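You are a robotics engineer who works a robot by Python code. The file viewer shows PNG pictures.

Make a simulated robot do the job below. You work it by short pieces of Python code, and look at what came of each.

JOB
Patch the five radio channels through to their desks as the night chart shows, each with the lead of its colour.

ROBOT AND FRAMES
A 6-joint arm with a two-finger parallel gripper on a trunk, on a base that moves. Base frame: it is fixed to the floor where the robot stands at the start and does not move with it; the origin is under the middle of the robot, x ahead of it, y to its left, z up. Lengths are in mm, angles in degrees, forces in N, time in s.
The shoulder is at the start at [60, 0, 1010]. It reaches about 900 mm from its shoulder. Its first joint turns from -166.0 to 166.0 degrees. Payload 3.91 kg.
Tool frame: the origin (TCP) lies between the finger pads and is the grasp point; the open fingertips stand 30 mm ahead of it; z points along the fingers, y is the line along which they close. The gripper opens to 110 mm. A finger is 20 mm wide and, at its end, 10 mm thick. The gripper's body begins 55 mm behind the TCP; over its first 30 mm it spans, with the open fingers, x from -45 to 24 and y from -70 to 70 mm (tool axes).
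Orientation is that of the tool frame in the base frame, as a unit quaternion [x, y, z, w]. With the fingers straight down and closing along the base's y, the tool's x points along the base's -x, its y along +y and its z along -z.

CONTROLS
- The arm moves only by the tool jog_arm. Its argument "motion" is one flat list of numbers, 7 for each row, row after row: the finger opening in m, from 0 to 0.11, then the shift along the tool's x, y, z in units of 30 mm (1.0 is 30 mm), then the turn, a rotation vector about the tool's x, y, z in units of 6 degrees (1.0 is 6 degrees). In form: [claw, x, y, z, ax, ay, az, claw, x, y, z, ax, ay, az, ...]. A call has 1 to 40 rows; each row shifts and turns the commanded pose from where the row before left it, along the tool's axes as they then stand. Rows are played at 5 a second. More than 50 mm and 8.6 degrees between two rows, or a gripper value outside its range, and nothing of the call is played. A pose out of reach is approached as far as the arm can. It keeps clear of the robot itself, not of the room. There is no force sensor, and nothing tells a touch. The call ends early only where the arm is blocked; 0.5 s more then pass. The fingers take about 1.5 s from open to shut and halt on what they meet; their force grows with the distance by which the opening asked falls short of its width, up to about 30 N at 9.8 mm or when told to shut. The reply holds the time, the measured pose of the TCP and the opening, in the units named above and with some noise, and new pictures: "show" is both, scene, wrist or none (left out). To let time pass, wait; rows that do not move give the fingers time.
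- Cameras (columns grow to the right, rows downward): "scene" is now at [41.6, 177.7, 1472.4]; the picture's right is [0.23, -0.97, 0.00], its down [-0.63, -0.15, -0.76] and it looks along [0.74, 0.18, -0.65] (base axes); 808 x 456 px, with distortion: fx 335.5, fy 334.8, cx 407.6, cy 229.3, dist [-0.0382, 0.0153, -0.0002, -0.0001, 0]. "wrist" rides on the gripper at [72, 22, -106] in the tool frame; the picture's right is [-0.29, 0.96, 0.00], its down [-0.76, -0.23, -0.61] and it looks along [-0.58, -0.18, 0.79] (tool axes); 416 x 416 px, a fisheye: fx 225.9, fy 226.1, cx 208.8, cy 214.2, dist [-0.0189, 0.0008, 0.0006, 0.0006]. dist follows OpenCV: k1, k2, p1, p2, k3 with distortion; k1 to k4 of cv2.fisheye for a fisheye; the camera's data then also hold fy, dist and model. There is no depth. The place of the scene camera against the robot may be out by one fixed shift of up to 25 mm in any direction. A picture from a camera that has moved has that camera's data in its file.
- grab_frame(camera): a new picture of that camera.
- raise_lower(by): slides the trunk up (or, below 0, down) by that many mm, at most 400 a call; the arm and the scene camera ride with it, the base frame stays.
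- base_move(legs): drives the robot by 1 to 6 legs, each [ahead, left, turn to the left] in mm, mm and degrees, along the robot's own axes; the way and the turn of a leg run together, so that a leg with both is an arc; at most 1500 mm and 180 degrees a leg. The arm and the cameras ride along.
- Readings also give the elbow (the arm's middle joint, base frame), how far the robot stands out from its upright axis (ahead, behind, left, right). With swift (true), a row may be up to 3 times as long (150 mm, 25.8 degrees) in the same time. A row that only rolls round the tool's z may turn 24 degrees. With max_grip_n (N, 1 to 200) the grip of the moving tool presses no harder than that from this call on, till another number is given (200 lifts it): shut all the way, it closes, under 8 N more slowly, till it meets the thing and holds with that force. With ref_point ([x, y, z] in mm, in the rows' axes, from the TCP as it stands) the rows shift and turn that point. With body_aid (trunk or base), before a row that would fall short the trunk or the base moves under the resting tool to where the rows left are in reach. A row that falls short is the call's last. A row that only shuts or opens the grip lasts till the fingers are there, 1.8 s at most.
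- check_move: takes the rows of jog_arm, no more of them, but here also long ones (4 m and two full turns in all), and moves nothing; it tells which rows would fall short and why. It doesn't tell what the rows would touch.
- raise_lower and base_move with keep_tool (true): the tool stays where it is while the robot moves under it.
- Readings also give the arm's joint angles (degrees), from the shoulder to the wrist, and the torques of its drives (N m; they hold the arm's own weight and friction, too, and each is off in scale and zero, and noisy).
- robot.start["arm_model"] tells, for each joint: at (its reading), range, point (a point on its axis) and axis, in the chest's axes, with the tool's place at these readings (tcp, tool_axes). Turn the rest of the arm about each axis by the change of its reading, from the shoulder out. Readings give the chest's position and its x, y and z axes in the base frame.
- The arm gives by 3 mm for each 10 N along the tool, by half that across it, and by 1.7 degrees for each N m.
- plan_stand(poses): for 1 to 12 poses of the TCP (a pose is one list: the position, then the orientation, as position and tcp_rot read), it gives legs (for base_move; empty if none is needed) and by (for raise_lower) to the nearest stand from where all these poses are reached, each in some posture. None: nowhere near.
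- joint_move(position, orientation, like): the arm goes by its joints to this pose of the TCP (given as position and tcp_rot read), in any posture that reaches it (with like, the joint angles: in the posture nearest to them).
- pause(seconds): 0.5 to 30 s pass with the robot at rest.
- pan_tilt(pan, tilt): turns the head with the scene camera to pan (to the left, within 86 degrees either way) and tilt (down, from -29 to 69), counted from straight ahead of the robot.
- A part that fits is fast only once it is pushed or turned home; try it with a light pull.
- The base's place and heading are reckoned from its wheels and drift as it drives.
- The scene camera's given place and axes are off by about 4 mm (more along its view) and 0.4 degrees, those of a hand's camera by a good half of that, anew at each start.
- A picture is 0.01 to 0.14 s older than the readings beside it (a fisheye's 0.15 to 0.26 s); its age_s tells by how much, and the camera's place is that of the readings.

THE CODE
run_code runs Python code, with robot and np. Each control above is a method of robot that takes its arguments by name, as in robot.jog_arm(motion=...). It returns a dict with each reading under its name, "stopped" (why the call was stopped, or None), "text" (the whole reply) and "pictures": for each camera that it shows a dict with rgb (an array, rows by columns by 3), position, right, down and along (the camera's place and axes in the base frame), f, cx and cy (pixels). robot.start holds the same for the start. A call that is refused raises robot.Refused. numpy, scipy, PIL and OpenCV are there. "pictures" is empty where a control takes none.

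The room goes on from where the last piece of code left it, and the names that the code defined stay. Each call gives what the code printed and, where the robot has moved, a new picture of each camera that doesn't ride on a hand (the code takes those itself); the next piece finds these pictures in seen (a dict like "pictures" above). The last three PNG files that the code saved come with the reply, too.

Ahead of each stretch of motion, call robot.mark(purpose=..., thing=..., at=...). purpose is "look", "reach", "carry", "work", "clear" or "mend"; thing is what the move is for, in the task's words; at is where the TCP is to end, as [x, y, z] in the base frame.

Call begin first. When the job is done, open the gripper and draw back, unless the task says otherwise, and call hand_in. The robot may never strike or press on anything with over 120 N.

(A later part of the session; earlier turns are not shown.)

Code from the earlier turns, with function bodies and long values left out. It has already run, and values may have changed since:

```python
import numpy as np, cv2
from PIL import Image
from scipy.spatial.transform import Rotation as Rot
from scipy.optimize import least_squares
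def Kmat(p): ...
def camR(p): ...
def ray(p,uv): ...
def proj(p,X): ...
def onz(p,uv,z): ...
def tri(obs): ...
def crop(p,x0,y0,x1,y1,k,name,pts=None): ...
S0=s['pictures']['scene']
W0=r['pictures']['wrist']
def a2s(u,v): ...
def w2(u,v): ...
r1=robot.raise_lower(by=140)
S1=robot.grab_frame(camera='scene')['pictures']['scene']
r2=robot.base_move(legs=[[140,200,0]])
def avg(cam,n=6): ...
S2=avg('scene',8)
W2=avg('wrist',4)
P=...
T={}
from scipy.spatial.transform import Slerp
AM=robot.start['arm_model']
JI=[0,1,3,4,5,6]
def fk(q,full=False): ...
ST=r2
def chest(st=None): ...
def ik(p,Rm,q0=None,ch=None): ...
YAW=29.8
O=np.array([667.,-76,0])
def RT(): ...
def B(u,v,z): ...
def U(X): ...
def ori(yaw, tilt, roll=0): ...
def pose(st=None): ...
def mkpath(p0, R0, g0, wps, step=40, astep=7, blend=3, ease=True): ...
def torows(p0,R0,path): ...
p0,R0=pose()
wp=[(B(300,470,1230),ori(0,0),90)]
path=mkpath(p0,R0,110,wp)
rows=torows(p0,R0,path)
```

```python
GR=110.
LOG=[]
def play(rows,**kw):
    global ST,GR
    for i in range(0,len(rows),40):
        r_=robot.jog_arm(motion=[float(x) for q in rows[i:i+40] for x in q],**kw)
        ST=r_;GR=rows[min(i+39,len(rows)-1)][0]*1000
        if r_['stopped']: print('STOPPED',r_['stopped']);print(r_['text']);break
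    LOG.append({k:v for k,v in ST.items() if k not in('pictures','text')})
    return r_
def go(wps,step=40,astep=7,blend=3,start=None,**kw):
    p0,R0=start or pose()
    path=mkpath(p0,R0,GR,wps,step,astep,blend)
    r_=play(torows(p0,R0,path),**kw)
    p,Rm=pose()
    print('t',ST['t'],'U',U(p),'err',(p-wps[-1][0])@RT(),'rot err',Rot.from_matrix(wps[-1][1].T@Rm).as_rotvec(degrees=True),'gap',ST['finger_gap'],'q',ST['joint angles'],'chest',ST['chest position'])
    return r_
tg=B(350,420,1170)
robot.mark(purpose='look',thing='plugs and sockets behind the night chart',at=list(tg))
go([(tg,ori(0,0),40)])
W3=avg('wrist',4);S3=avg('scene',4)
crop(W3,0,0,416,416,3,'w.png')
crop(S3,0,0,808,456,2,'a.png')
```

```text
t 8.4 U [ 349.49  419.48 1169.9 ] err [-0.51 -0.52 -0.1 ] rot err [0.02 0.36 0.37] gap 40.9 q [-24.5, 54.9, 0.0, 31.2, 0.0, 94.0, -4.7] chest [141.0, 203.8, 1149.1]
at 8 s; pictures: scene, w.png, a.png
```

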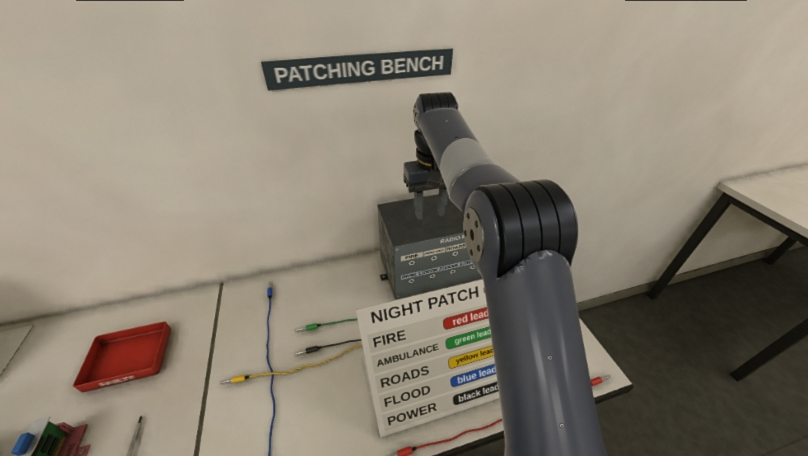

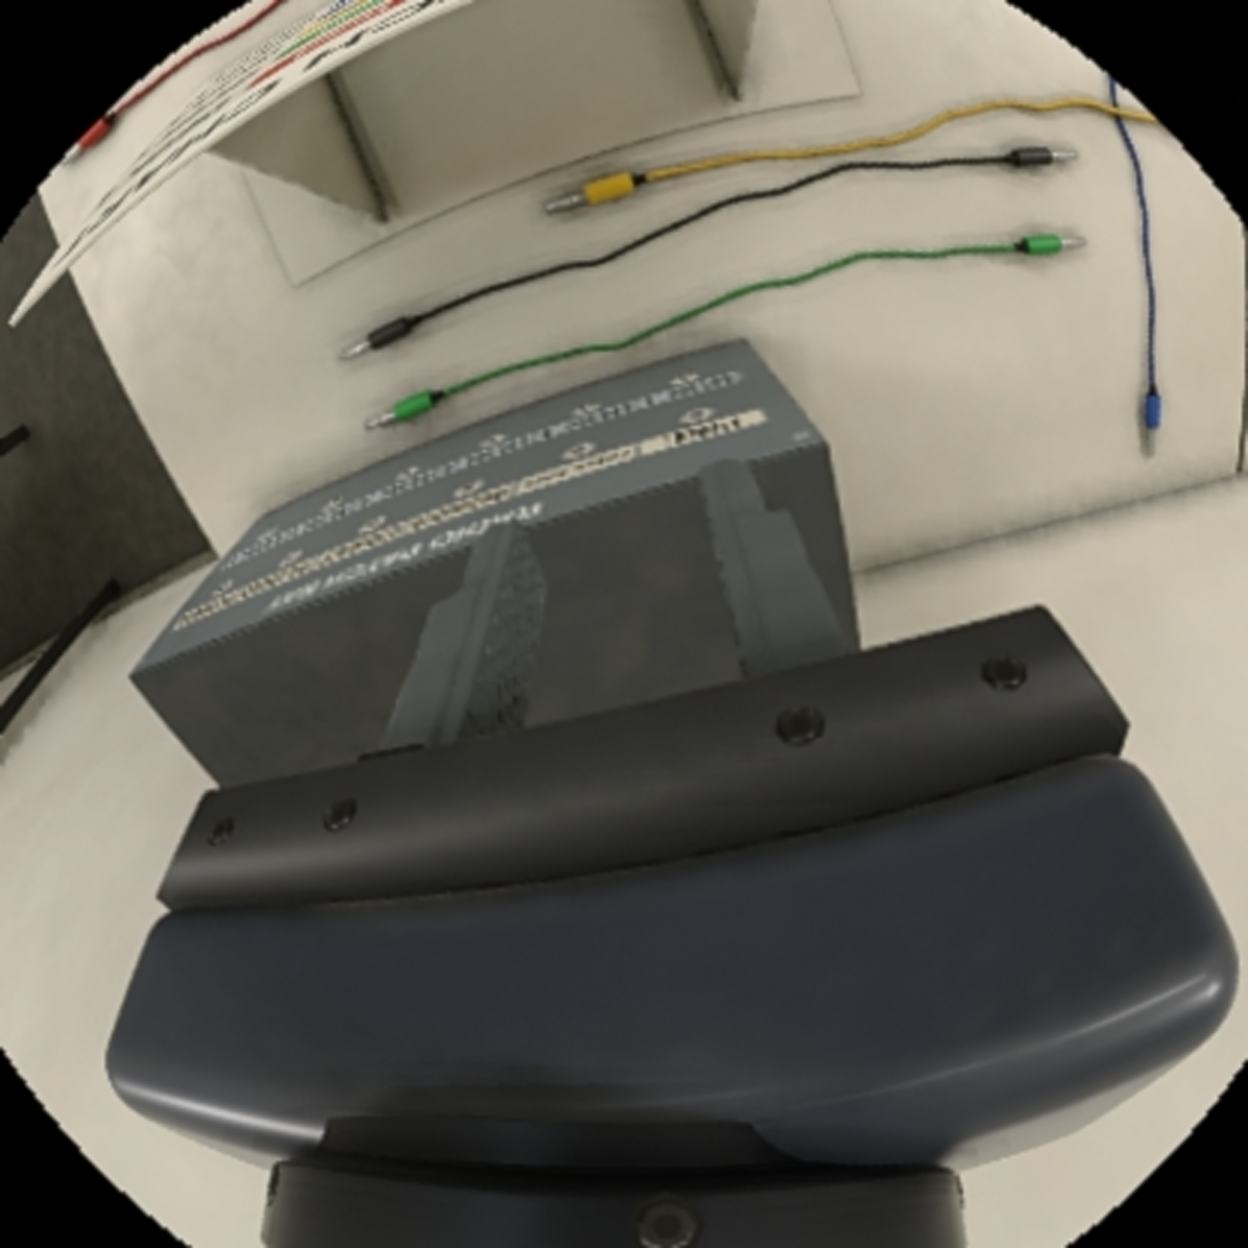

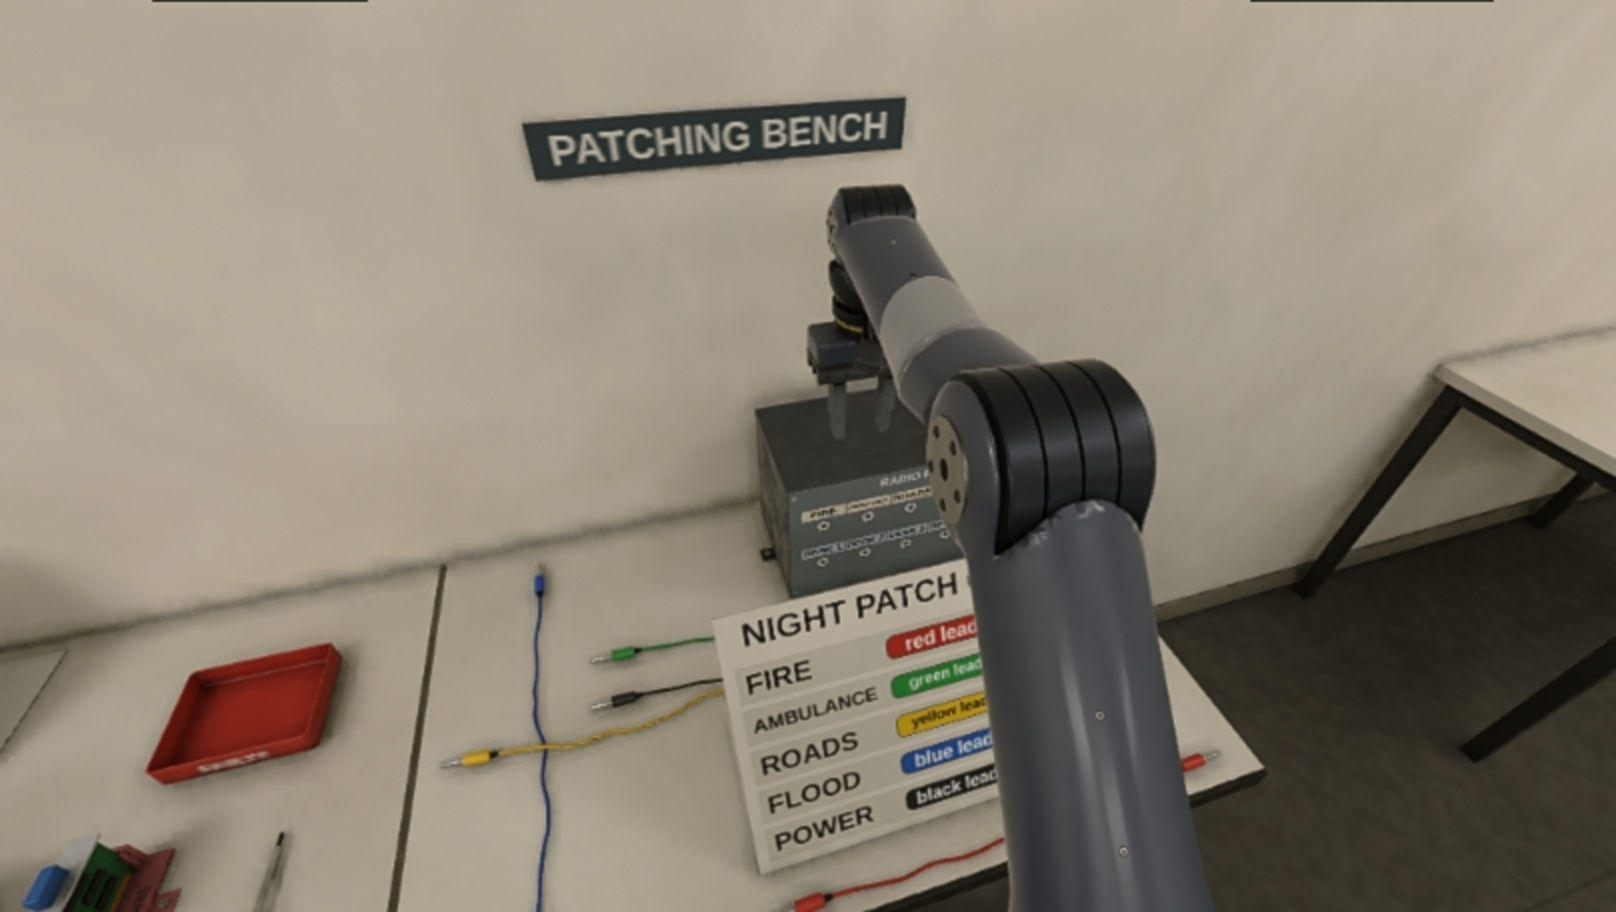

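```python
crop(W3,0,0,210,150,8,'a.png')
crop(W3,170,0,416,170,7,'b.png')
crop(W3,35,100,290,240,7,'c.png')
```

```text
at 8 s; pictures: a.png, b.png, c.png
```

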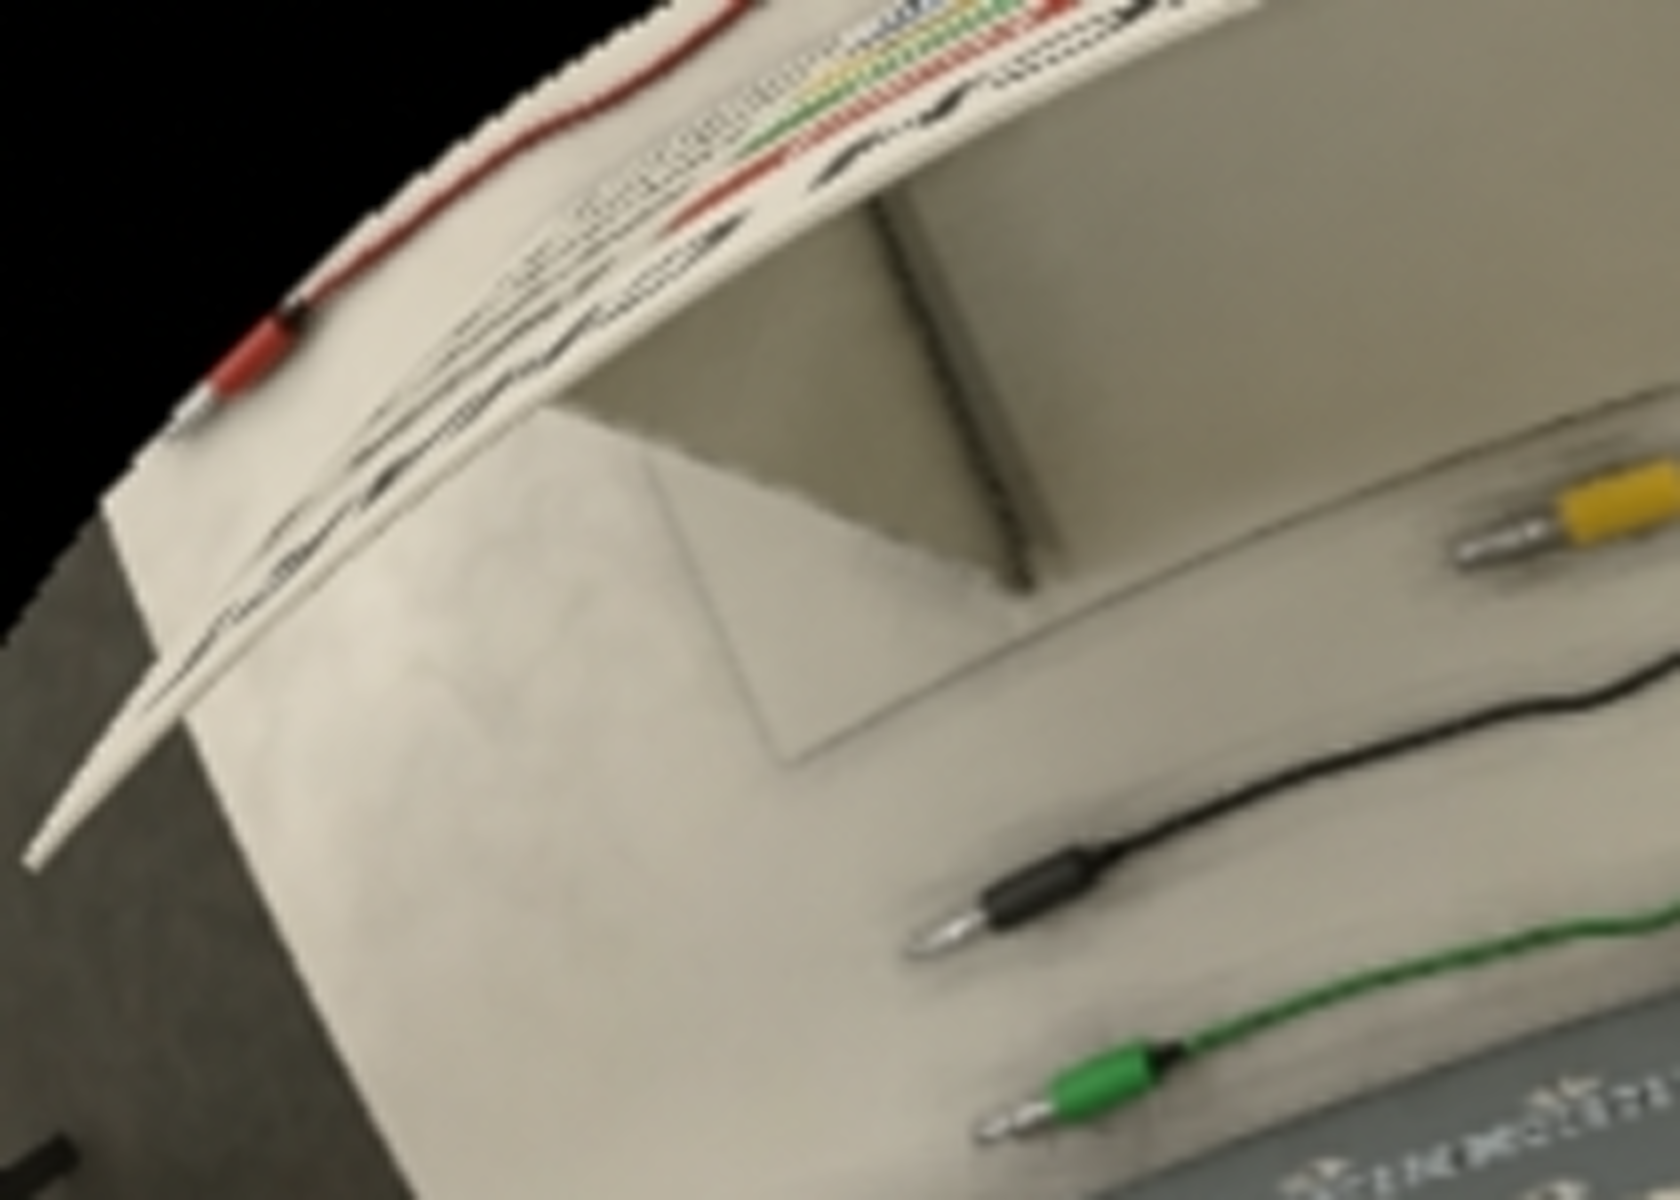

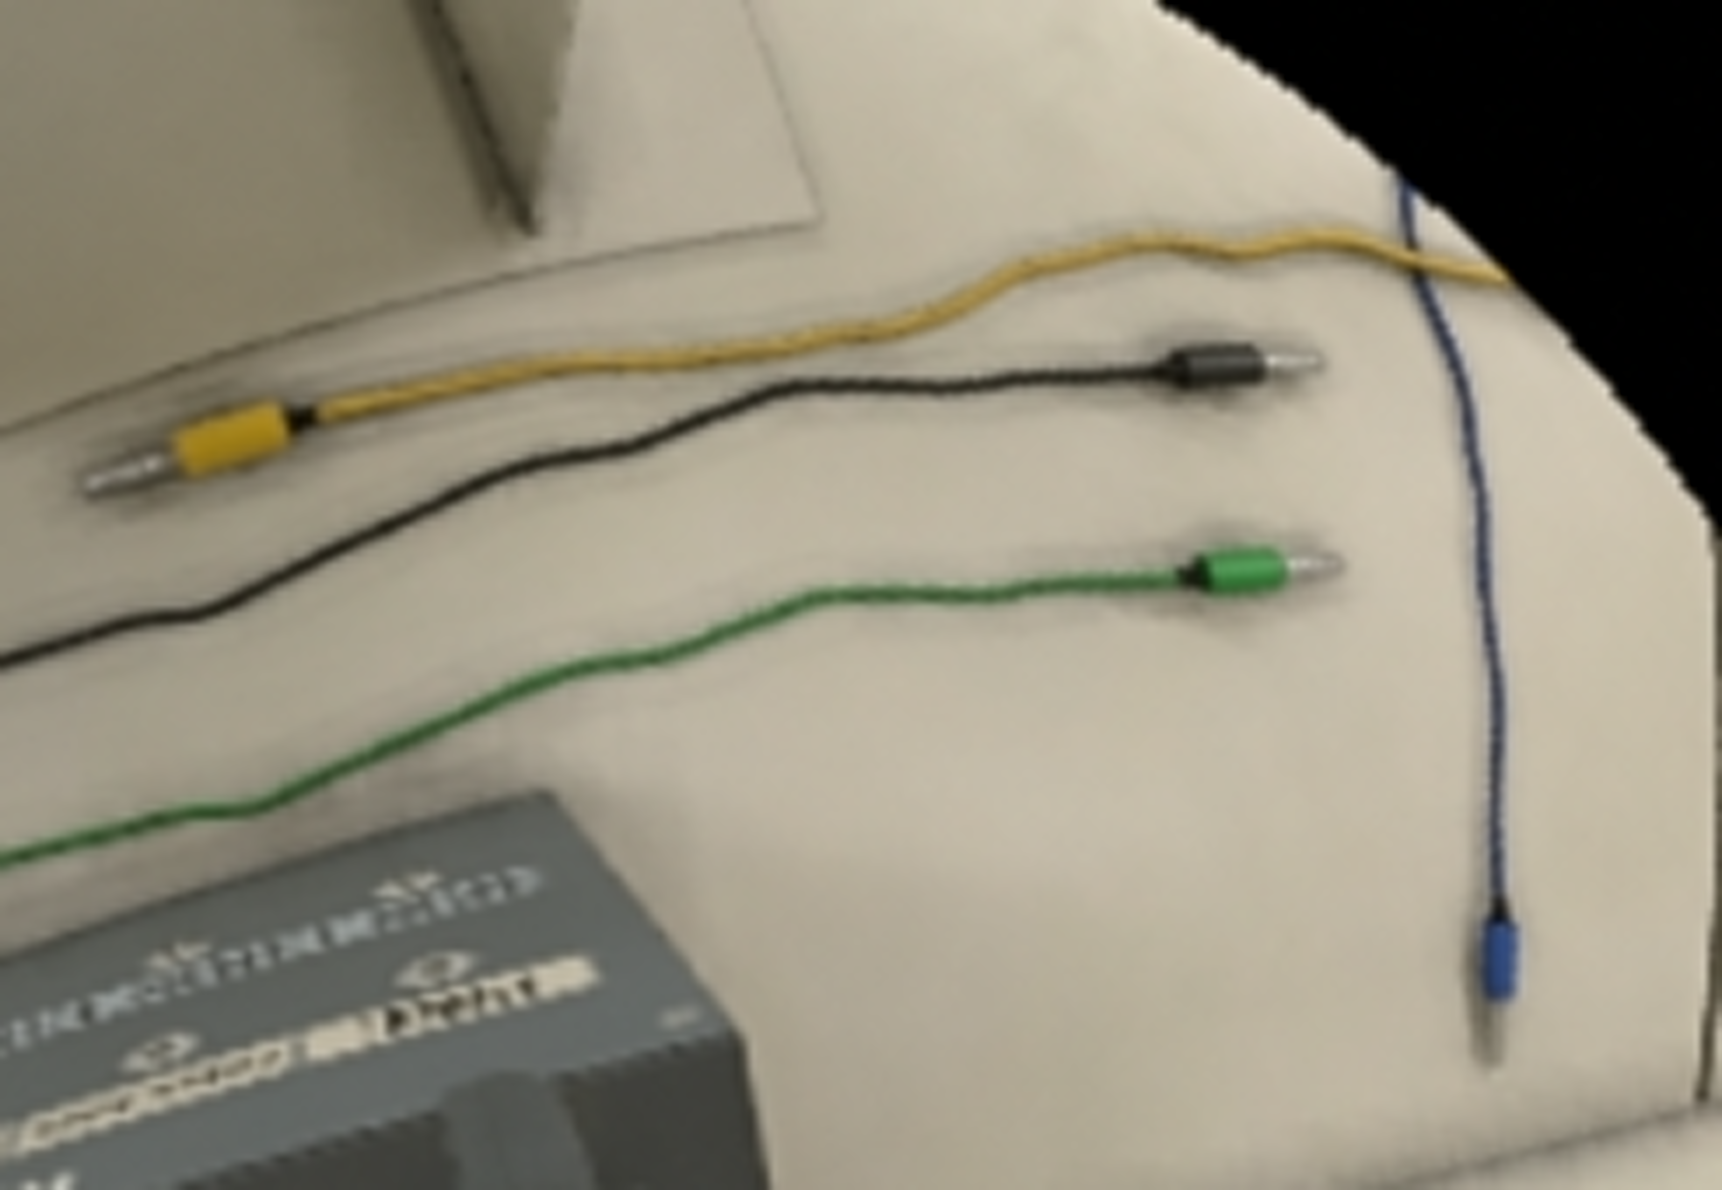

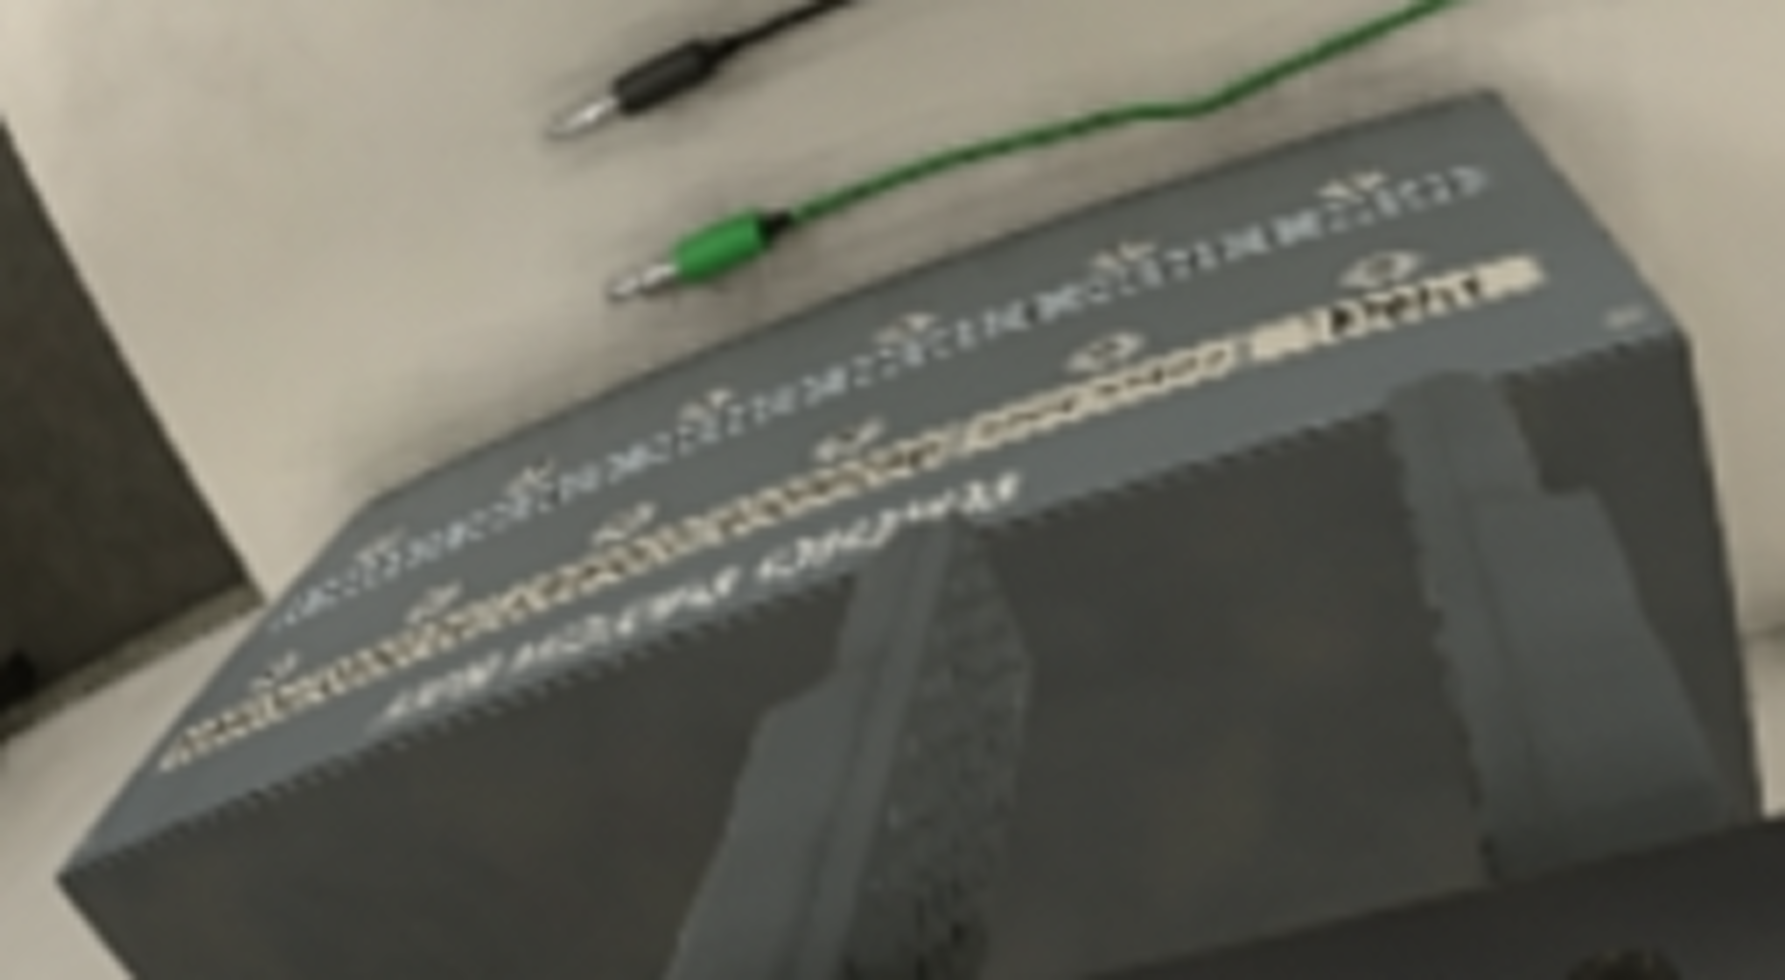

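```python
def cp(x0,y0,k): return lambda u,v: np.array([x0+(u+.5)/k-.5,y0+(v+.5)/k-.5])
A_=cp(0,0,8);B_=cp(170,0,7);C_=cp(35,100,7);w3=cp(0,0,3);s9=cp(370,175,9)
OB={}
def add(n,cam,uv): OB.setdefault(n,[]).append((cam,np.array(uv,float)))
CAM={'S0':S0,'S1':S1,'S2':S2,'W0':W0,'W2':W2,'W3':W3}
for n,l in P.items():
    for c,uv in zip(('S0','S1','S2'),l): add(n,c,w2(*uv))
add('chTR','W3',A_(25,860));add('redR','W3',A_(253,357));add('black','W3',B_(1219,365));add('green','W3',B_(1243,571));add('blue2','W3',B_(1500,960))
add('bayFL','W3',C_(1690,335));add('bayFR','W3',C_(57,877));add('FIRE','W3',C_(1384,268));add('POWER','W3',C_(277,672))
for n,a,b in [('AMB',(573,747),(1107,351)),('ROADS',(765,706),(850,440)),('COAST',(952,666),(624,523)),('FLOOD',(1131,628),(434,601)),('D1',(371,953),(1354,188)),('D2',(560,910),(1125,257)),('D3',(743,868),(908,327)),('D4',(921,828),(707,403)),('D5',(1092,790),(531,477)),('D6',(1260,751),(378,545)),('bayBL',(225,1112),(1492,90))]:
    add(n,'S2',s9(*a));add(n,'W3',C_(*b))
for n,uv in [('redR',(507,482)),('corner',(442,516)),('chBR',(599,430)),('chBL',(888,158)),('chTR',(730,664)),('chTL',(1128,323)),('yel',(1167,181)),('blue2',(1209,377)),('redL',(831,151)),('blue1',(1022,41))]:
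    add(n,'W2',w3(*uv))
add('redL','S0',a2s(733,948));add('redL','S1',w2(682,736));add('redL','S2',w2(808,903));add('blue1','S0',a2s(210,1020));add('blue1','S1',w2(451,771))
for n,b in [('redL',(735,187)),('redR',(486,407)),('corner',(429,426)),('chBL',(765,198)),('chBR',(560,372))]: add(n,'W0',w2(*b))
names=list(OB)
def adj(p,dt,dr):
    q=dict(p);Rc=camR(p);Rn=Rc@Rot.from_rotvec(np.radians(dr)).as_matrix()
    q['position']=np.array(p['position'])+dt;q['right'],q['down'],q['along']=Rn.T;return q
def odo(p,o):
    q=dict(p);Rz=Rot.from_euler('z',o[2],degrees=True).as_matrix()
    q['position']=Rz@p['position']+[o[0],o[1],0]
    for k in('right','down','along'): q[k]=Rz@p[k]
    return q
def cams(x):
    out={}
    for k,p in CAM.items():
        q=adj(p,x[0:3],x[3:6]) if k[0]=='S' else adj(p,camR(p)@x[6:9],x[9:12])
        if k[1] in '01': q=odo(q,x[12:15])
        out[k]=q
    return out
def res(x):
    c=cams(x);X=x[15:].reshape(-1,3);r=[]
    for i,n in enumerate(names):
        for k,uv in OB[n]: r+=list((proj(c[k],X[i])-uv)/0.5)
    r+=list(x[0:3]/15)+list(x[3:6]/0.4)+list(x[6:9]/2)+list(x[9:12]/0.3)+list(x[12:14]/5)+[x[14]/0.5]
    X_=dict(zip(names,X))
    zs=np.array([X_[n][2] for n in('redL','redR','blue1','blue2','yel','green','black')]);r+=list((zs-zs.mean())/0.7)
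    for grp in (('FIRE','AMB','ROADS','COAST','FLOOD','POWER'),('D1','D2','D3','D4','D5','D6'),('bayFL','bayFR','bayBackL','bayBackR'),('chTL','chTR')):
        zs=np.array([X_[n][2] for n in grp]);r+=list((zs-zs.mean())/0.5)
    return np.array(r)
x0=np.r_[np.zeros(15),np.concatenate([tri([(CAM[k],uv) for k,uv in OB[n]])[0] for n in names])]
sol=least_squares(res,x0,loss='soft_l1');x=sol.x
print(x[:15],np.sqrt(np.mean(sol.fun**2)))
XX=dict(zip(names,x[15:].reshape(-1,3)));CAL=x[:15].copy();C=cams(x)
for n in names: print(n,U(XX[n]),XX[n])
zp=XX['green'][2]
for n,uv in [('yelR',B_(231,438)),('yelRtip',B_(82,489)),('yelRfront',B_(177,454)),('yelRback',B_(286,422)),('yelRboot',B_(320,414)),('blackR',A_(1040,886)),('blackRtip',A_(908,957)),('greenR',A_(1105,1080)),('greenRtip',A_(975,1137)),('plateR',A_(790,768)),('plateL',B_(820,217)),('gusR',A_(1025,590)),('gusL',B_(533,232)),('ye1',B_(225,412)),('ye2',B_(239,462))]:
    print(n,U(onz(C['W3'],uv,zp if n[:3] not in('pla','gus') else zp-6)))
```

```text
[-10.58 -11.93  -5.22  -0.07   0.26  -0.43  -0.64   2.29   1.18   0.1   -0.2    0.31   3.57   5.19   0.32] 0.5505332762228232
chTL [ 191.1   615.32 1065.98] [ 527.03  552.92 1065.98]
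chTR [ 197.75  199.73 1066.05] [ 739.34  195.6  1066.05]
chBL [ 43.07 612.39 811.22] [400.03 476.82 811.22]
chBR [ 46.38 200.25 814.3 ] [607.72 120.82 814.3 ]
bayBackL [ 576.48  492.73 1019.94] [ 922.37  638.07 1019.94]
bayBackR [ 581.56   80.41 1019.91] [1131.7   282.8  1019.91]
bayFR [ 395.78   78.12 1020.06] [ 971.62  188.49 1020.06]
bayFL [ 391.36  491.13 1019.8 ] [ 762.53  544.68 1019.8 ]
FIRE [389.73 442.43 948.34] [785.32 501.61 948.34]
POWER [393.15 126.58 948.33] [945.26 229.23 948.33]
corner [-18.13   6.73 810.47] [647.93 -79.17 810.47]
redR [ 15.88  88.11 810.51] [636.99   8.35 810.51]
yel [255.46 914.43 810.64] [434.23 844.46 810.64]
blue2 [511.85 845.79 810.56] [690.83 912.33 810.56]
green [357.1  734.49 810.4 ] [611.86 738.83 810.4 ]
black [288.37 739.26 810.4 ] [549.85 708.81 810.4 ]
AMB [390.44 379.19 948.38] [817.36 447.09 948.38]
ROADS [391.45 315.82 948.37] [849.74 392.6  948.37]
COAST [391.67 252.65 948.38] [881.32 337.89 948.38]
FLOOD [392.27 189.81 948.38] [913.07 283.65 948.38]
D1 [390.69 441.53 873.87] [786.6  501.31 873.87]
D2 [391.25 378.66 873.89] [818.33 447.03 873.89]
D3 [390.99 316.13 873.94] [849.18 392.64 873.94]
D4 [391.51 252.42 873.94] [881.29 337.61 873.94]
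D5 [392.24 189.03 873.93] [913.43 282.97 873.93]
D6 [392.75 125.14 873.95] [945.62 227.78 873.95]
bayBL [390.23 489.87 808.22] [762.18 543.02 808.22]
redL [  1.1  571.26 810.54] [384.05 420.26 810.54]
blue1 [ 29.89 840.93 810.55] [275.02 668.58 810.55]
yelR [261.87 432.9  810.4 ]
yelRtip [262.64 389.01 810.4 ]
yelRfront [261.67 417.28 810.4 ]
yelRback [261.91 448.78 810.4 ]
yelRboot [262.34 458.44 810.4 ]
blackR [303.15 256.78 810.4 ]
blackRtip [305.41 212.68 810.4 ]
greenR [361.16 251.08 810.4 ]
greenRtip [361.62 207.66 810.4 ]
plateR [239.69 200.5  804.4 ]
plateL [231.58 617.19 804.4 ]
gusR [225.26 282.74 804.4 ]
gusL [222.71 532.73 804.4 ]
ye1 [253.86 433.75 810.4 ]
ye2 [269.47 432.78 810.4 ]
at 8 s; pictures: none, as the robot has not moved
```

```python
YAW=30.4;O=np.array([648.,-79,0])
for n in names: print(n,U(XX[n]))
print('shoulder',U(chest()[0]+[60,0,0]),'axis',U(chest()[0]),'cam',U(C['S2']['position']))
for z in (650,700,750,800):
    print(z,[onz(W0,w2(*uv),z)[:2] for uv in [(290,88),(528,30),(410,65),(275,25),(330,52),(385,42),(425,5),(250,5)]])
# gusset edge
def onplane(p,uv,n,d):
    r_=ray(p,uv);o=np.array(p['position']);return o+r_*(d-n@o)/(n@r_)
ev=RT()[:,1];eu=RT()[:,0]
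g=onz(C['W3'],A_(1025,590),805);print(U(g),U(onplane(C['W3'],A_(540,405),ev,ev@g)))
crop(S0,550,0,808,300,6,'a.png')
crop(W0,100,0,300,100,8,'b.png')
crop(S3,390,80,600,290,7,'c.png')
```

```text
chTL [ 215.43  606.26 1065.98]
chTR [ 217.74  190.63 1066.05]
chBL [ 67.39 604.88 811.22]
chBR [ 66.38 192.72 814.3 ]
bayBackL [ 599.51  479.64 1019.94]
bayBackR [ 600.28   67.29 1019.91]
bayFR [ 414.49   66.95 1020.06]
bayFL [ 414.39  479.98 1019.8 ]
FIRE [412.25 431.29 948.34]
POWER [412.36 115.43 948.33]
corner [ -0.15  -0.11 810.47]
redR [ 34.71  80.91 810.51]
yel [282.92 904.68 810.64]
blue2 [538.59 833.36 810.56]
green [382.68 723.68 810.4 ]
black [314.   729.17 810.4 ]
AMB [412.29 368.06 948.38]
ROADS [412.65 304.67 948.37]
COAST [412.2  241.51 948.38]
FLOOD [412.14 178.66 948.38]
D1 [413.2  430.39 873.87]
D2 [413.1  367.51 873.89]
D3 [412.18 304.99 873.94]
D4 [412.04 241.28 873.94]
D5 [412.1  177.88 873.93]
D6 [411.95 114.   873.95]
bayBL [413.24 478.73 808.22]
redL [ 24.99 564.19 810.54]
blue1 [ 56.6  833.54 810.55]
shoulder [-242.44  470.12 1149.1 ] axis [-294.19  500.48 1149.1 ] cam [-185.19  627.33 1606.98]
650 [array([ 113.7 , -135.09]), array([123.89, 217.23]), array([142.22,  37.26]), array([   2.11, -122.64]), array([ 82.12, -62.55]), array([95.05, 15.16]), array([52.09, 86.52]), array([ -51.92, -146.53])]
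700 [array([ 123.8 , -124.14]), array([133.25, 202.66]), array([150.25,  35.72]), array([  20.3 , -112.59]), array([ 94.51, -56.86]), array([106.5 ,  15.23]), array([66.65, 81.42]), array([ -29.82, -134.75])]
750 [array([ 133.9 , -113.18]), array([142.61, 188.09]), array([158.28,  34.19]), array([  38.48, -102.54]), array([106.89, -51.16]), array([117.95,  15.3 ]), array([81.21, 76.31]), array([  -7.72, -122.97])]
800 [array([ 144.  , -102.23]), array([151.97, 173.52]), array([166.32,  32.66]), array([ 56.66, -92.49]), array([119.28, -45.46]), array([129.4 ,  15.37]), array([95.77, 71.21]), array([  14.37, -111.19])]
[246.19 273.54 805.  ] [193.31 273.54 998.56]
at 8 s; pictures: a.png, b.png, c.png
```

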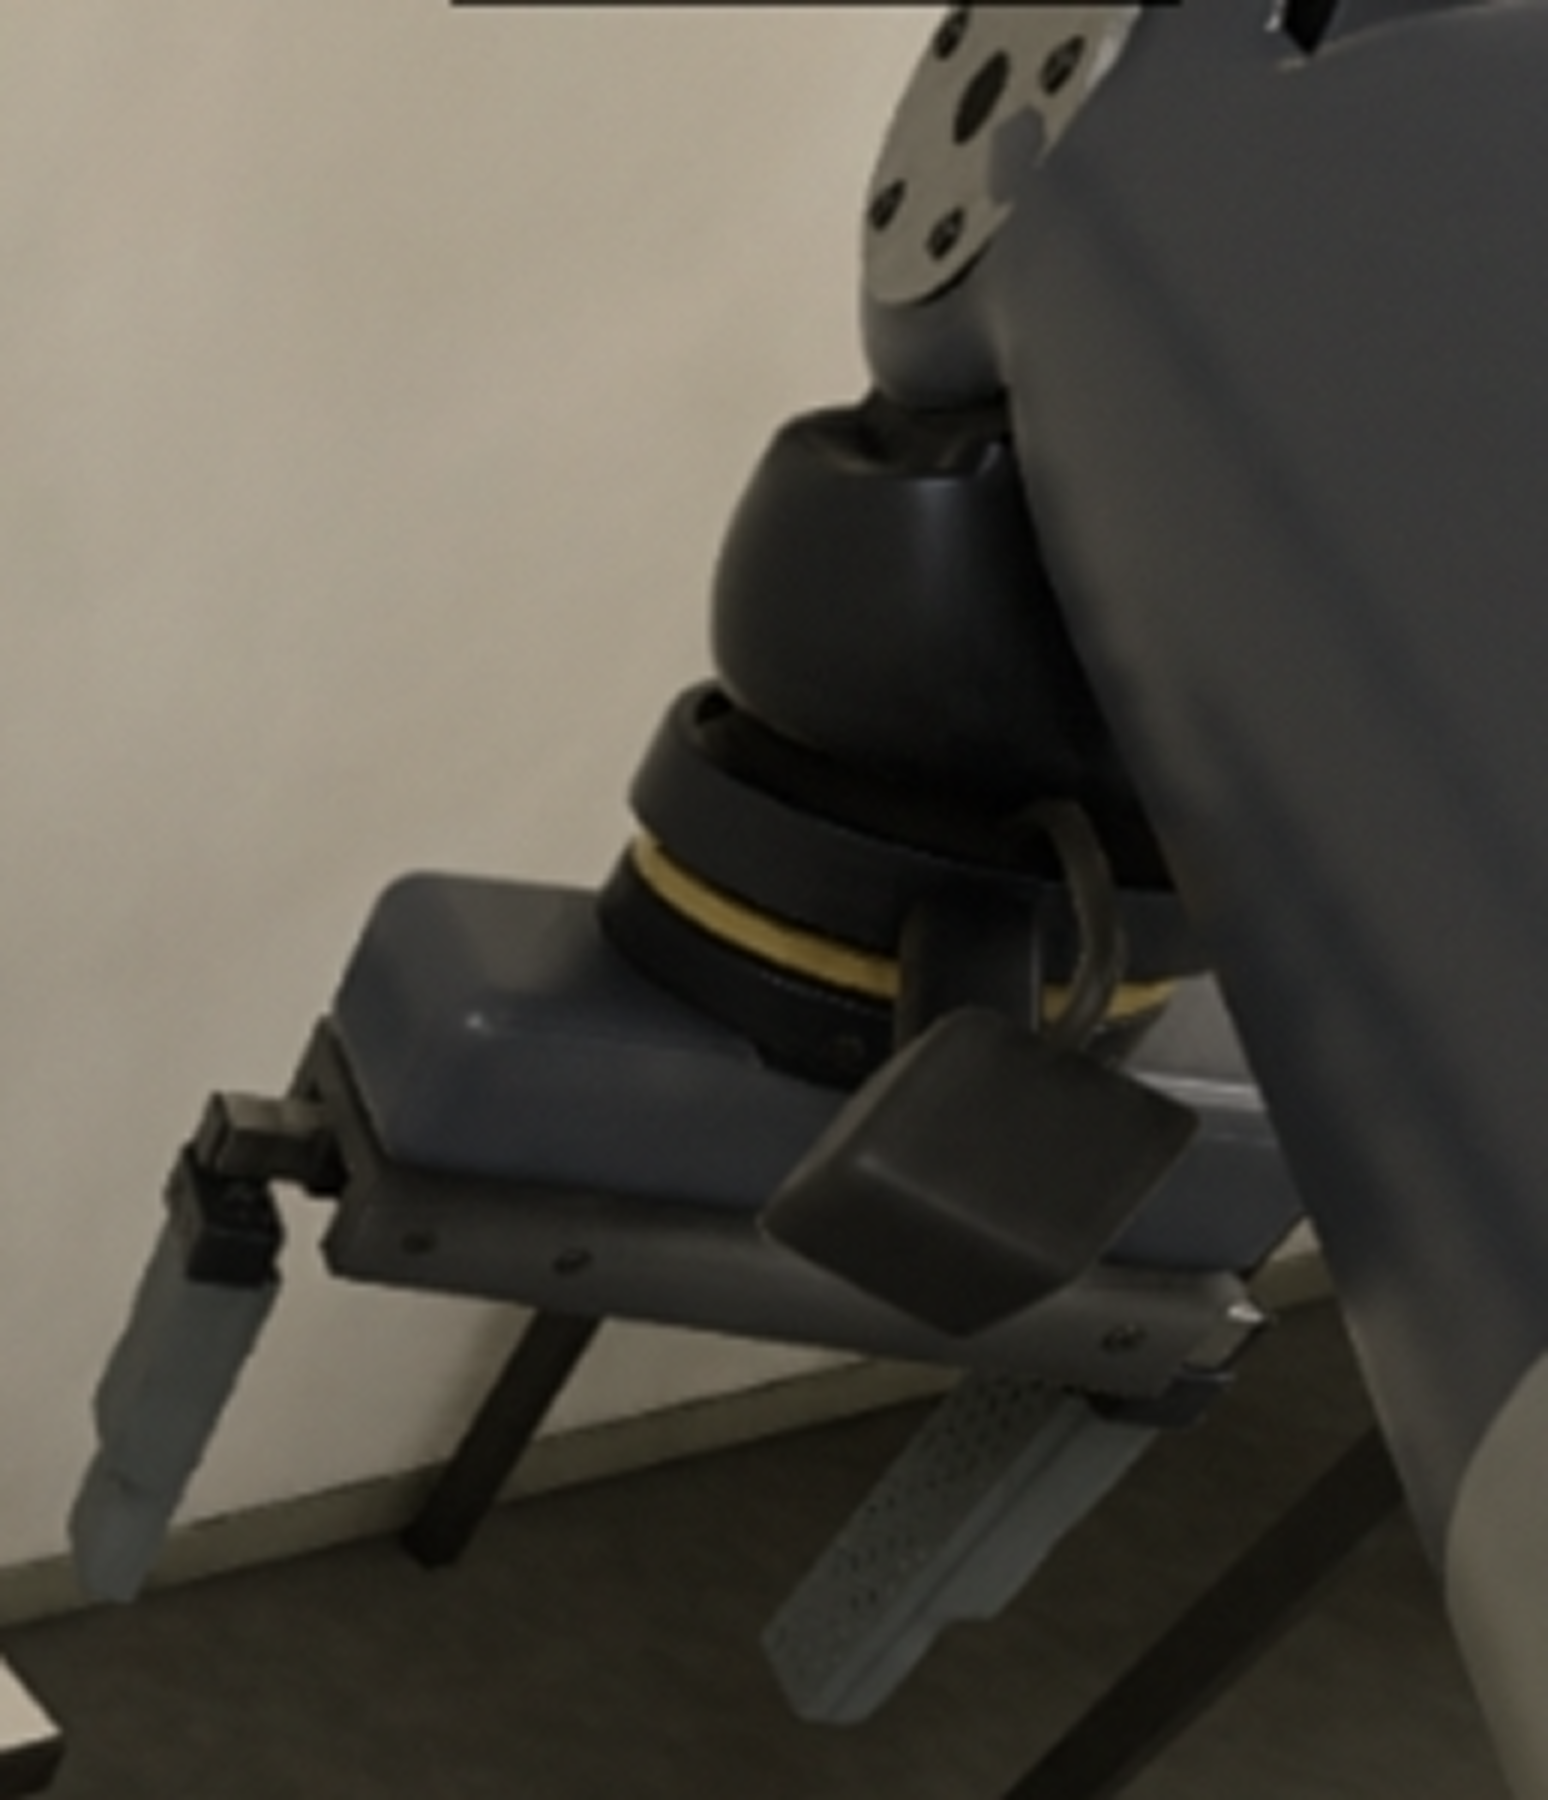

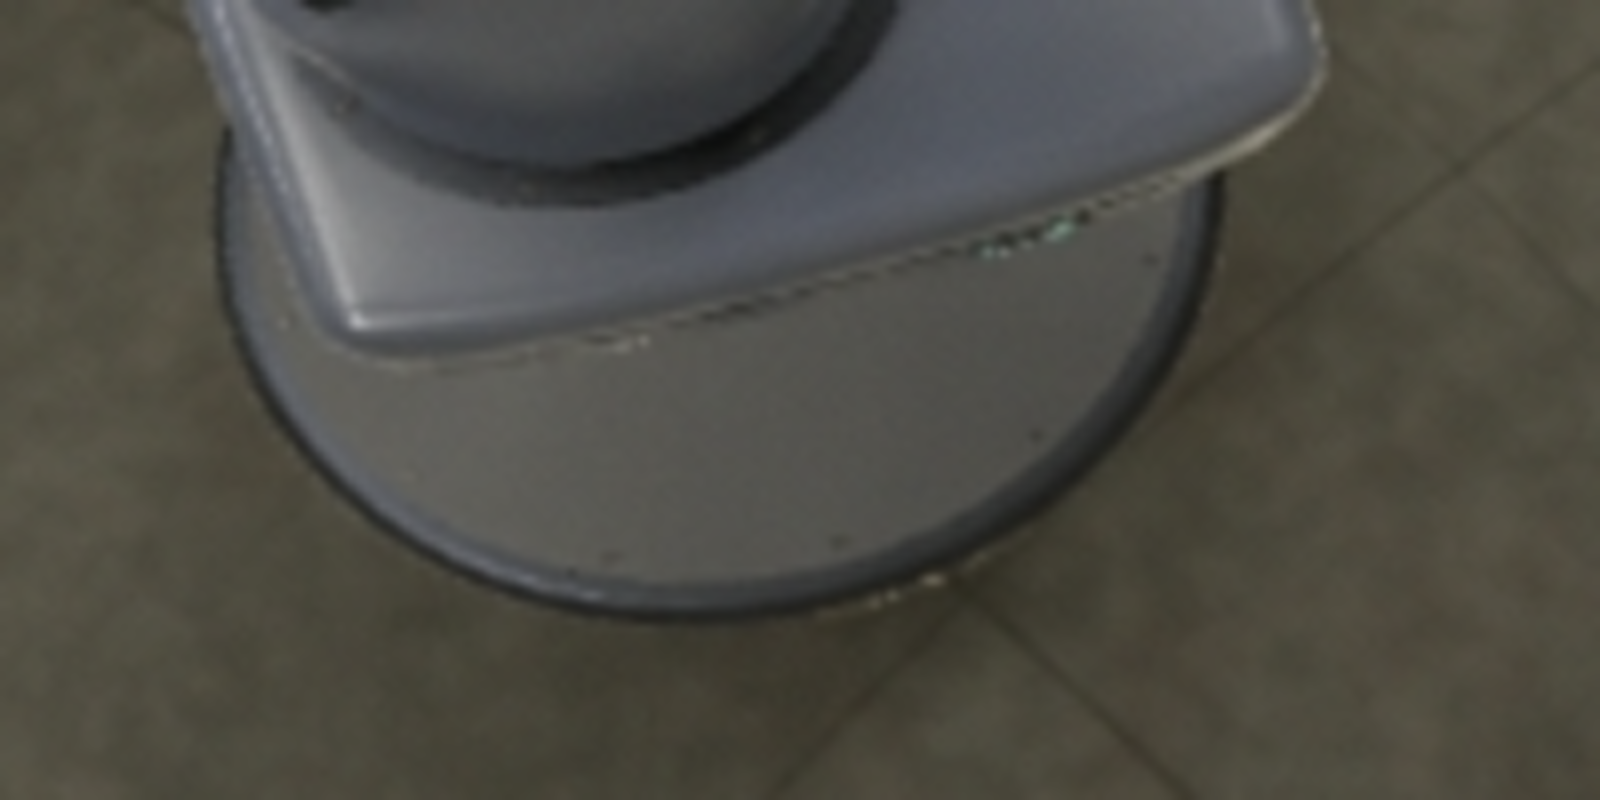

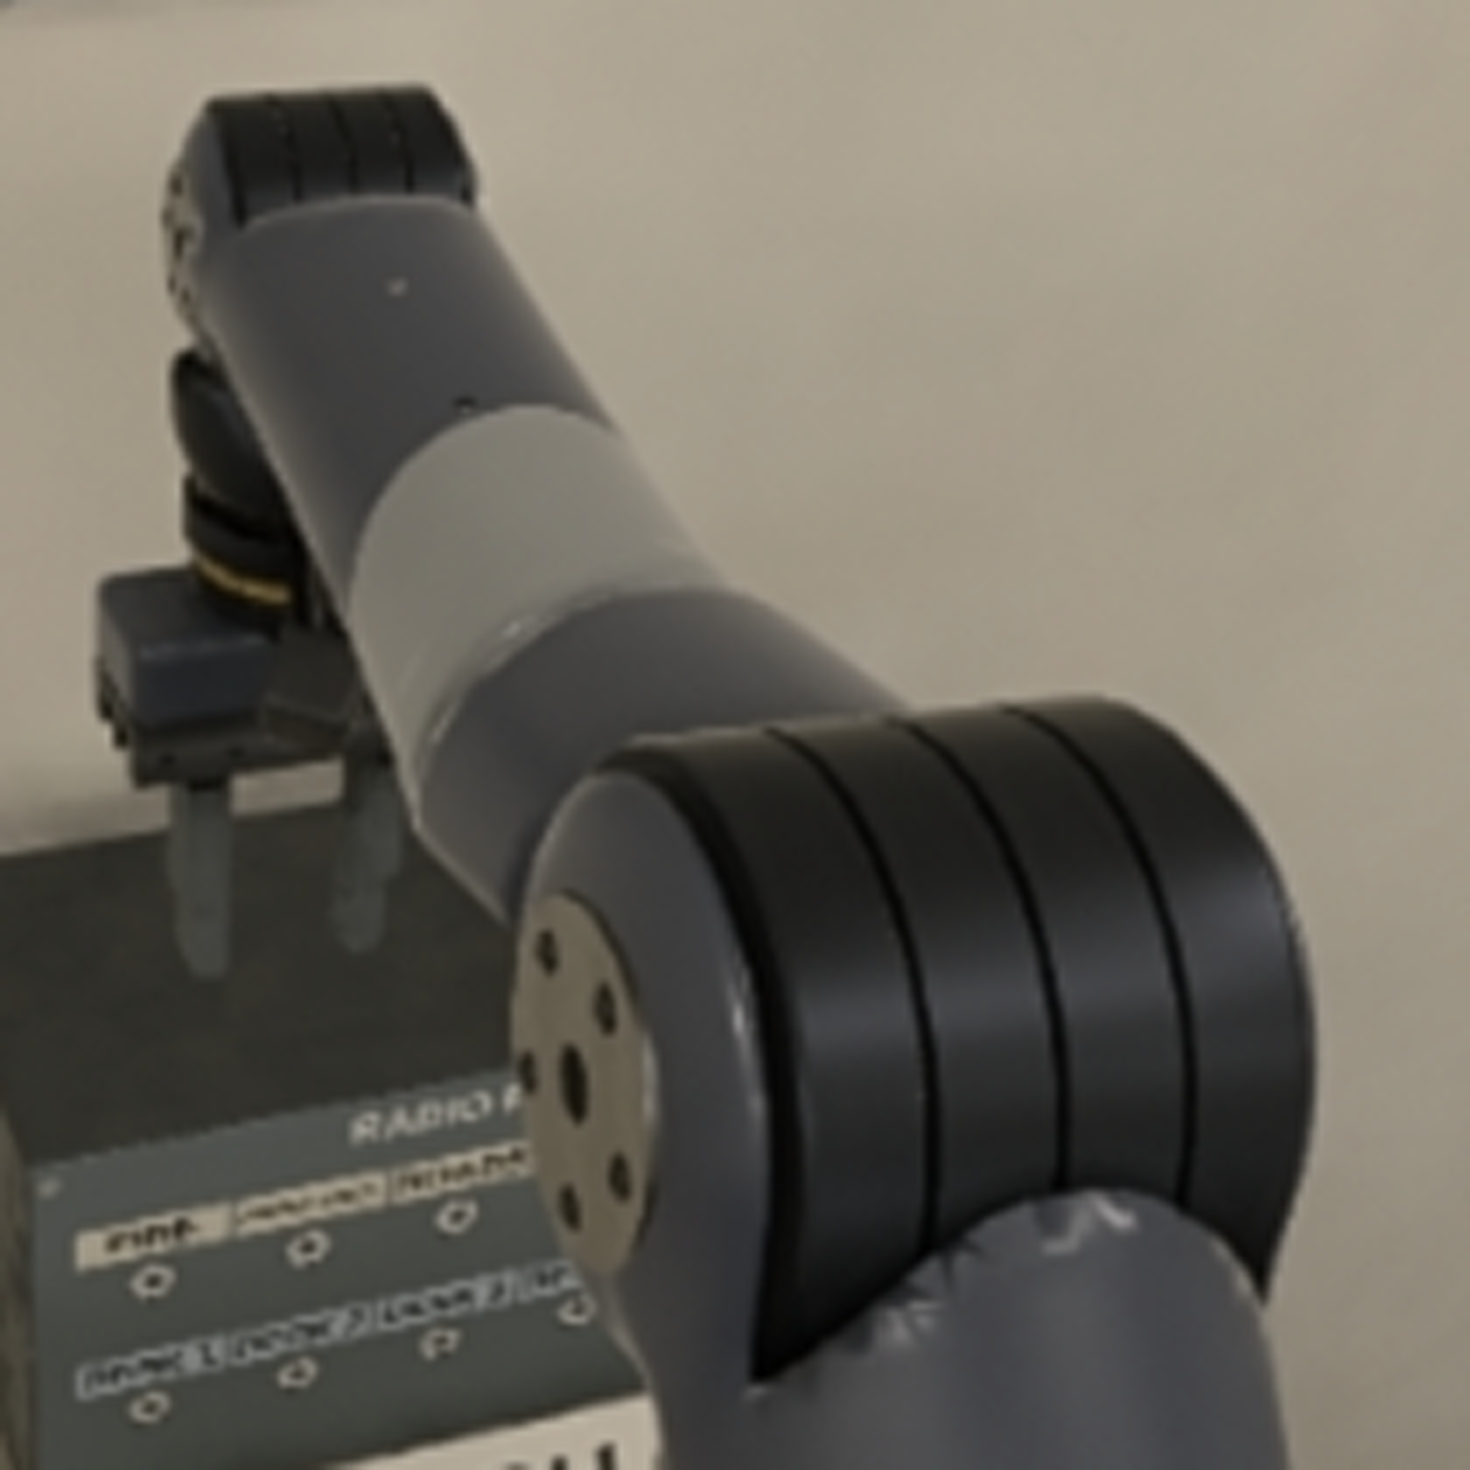

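```python
def sc(p): return adj(p,CAL[0:3],CAL[3:6])
def wc(p): return adj(p,camR(p)@CAL[6:9],CAL[9:12])
def boxedges(lo,hi,Rb=np.eye(3),c=np.zeros(3)):
    V=np.array([[x_,y_,z_] for x_ in(lo[0],hi[0]) for y_ in(lo[1],hi[1]) for z_ in(lo[2],hi[2])])@Rb.T+c
    return [np.linspace(V[i],V[j],8) for i in range(8) for j in range(i) if bin(i^j).count('1')==1]
def circ(c,ax,r,n=40):
    ax=np.array(ax,float)/np.linalg.norm(ax);a=np.cross(ax,[.3,.5,.81]);a/=np.linalg.norm(a);b=np.cross(ax,a);t=np.linspace(0,2*np.pi,n)
    return np.array(c)+r*(np.cos(t)[:,None]*a+np.sin(t)[:,None]*b)
def overlay(p,lines,box,k,name,col=(0,255,255)):
    x0,y0,x1,y1=box
    c=np.ascontiguousarray(cv2.resize(p['rgb'][y0:y1,x0:x1],None,fx=k,fy=k,interpolation=cv2.INTER_CUBIC))
    for L in lines:
        uv=(proj(p,L)-[x0,y0]+.5)*k-.5
        cv2.polylines(c,[np.round(uv*16).astype(np.int32)],False,col,1,cv2.LINE_AA,4)
    Image.fromarray(c).save(name)
RC=np.array([[-0.29,0.96,0],[-0.76,-0.23,-0.61],[-0.58,-0.18,0.79]]).T
def handlines(g):
    L=boxedges((-20,-57,-68),(20,57,-55))+boxedges((-45,-57,-96),(24,57,-68))
    L+=boxedges((-10,g/2,-55),(10,g/2+10,30))+boxedges((-10,-g/2-10,-55),(10,-g/2,30))
    L+=boxedges((-15,-15,-25),(15,15,0),RC,np.array([72,22,-106]))
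    L+=[circ((0,0,z),(0,0,1),r_) for z,r_ in((-96,37),(-120,38),(-130,38),(-160,34))]
    return L
p_,R_=pose(robot.start)
overlay(sc(S0),[l@R_.T+p_ for l in handlines(110)],(550,0,808,300),6,'a.png')
def armpts(st):
    c,Rc=chest(st);_,_,pts,Ts=fk(st['joint angles'],True)
    return [Rc@q+c for q in pts],[Rc@Ts[i][:3,:3]@AM['axis'][i] for i in range(7)]
pts,axs=armpts(ST);p_,R_=pose()
L=[l@R_.T+p_ for l in handlines(40)]
L+=[circ(pts[5]+axs[5]*d,axs[5],35) for d in(-30,30)]+[circ(pts[5]-axs[4]*d,axs[4],r_) for d,r_ in((40,36),(130,36),(228,42))]+[circ(pts[3]+axs[3]*d,axs[3],50) for d in(-45,45)]
overlay(sc(S3),L,(390,80,600,290),7,'c.png')
```

```text
at 8 s; pictures: a.png, c.png
```

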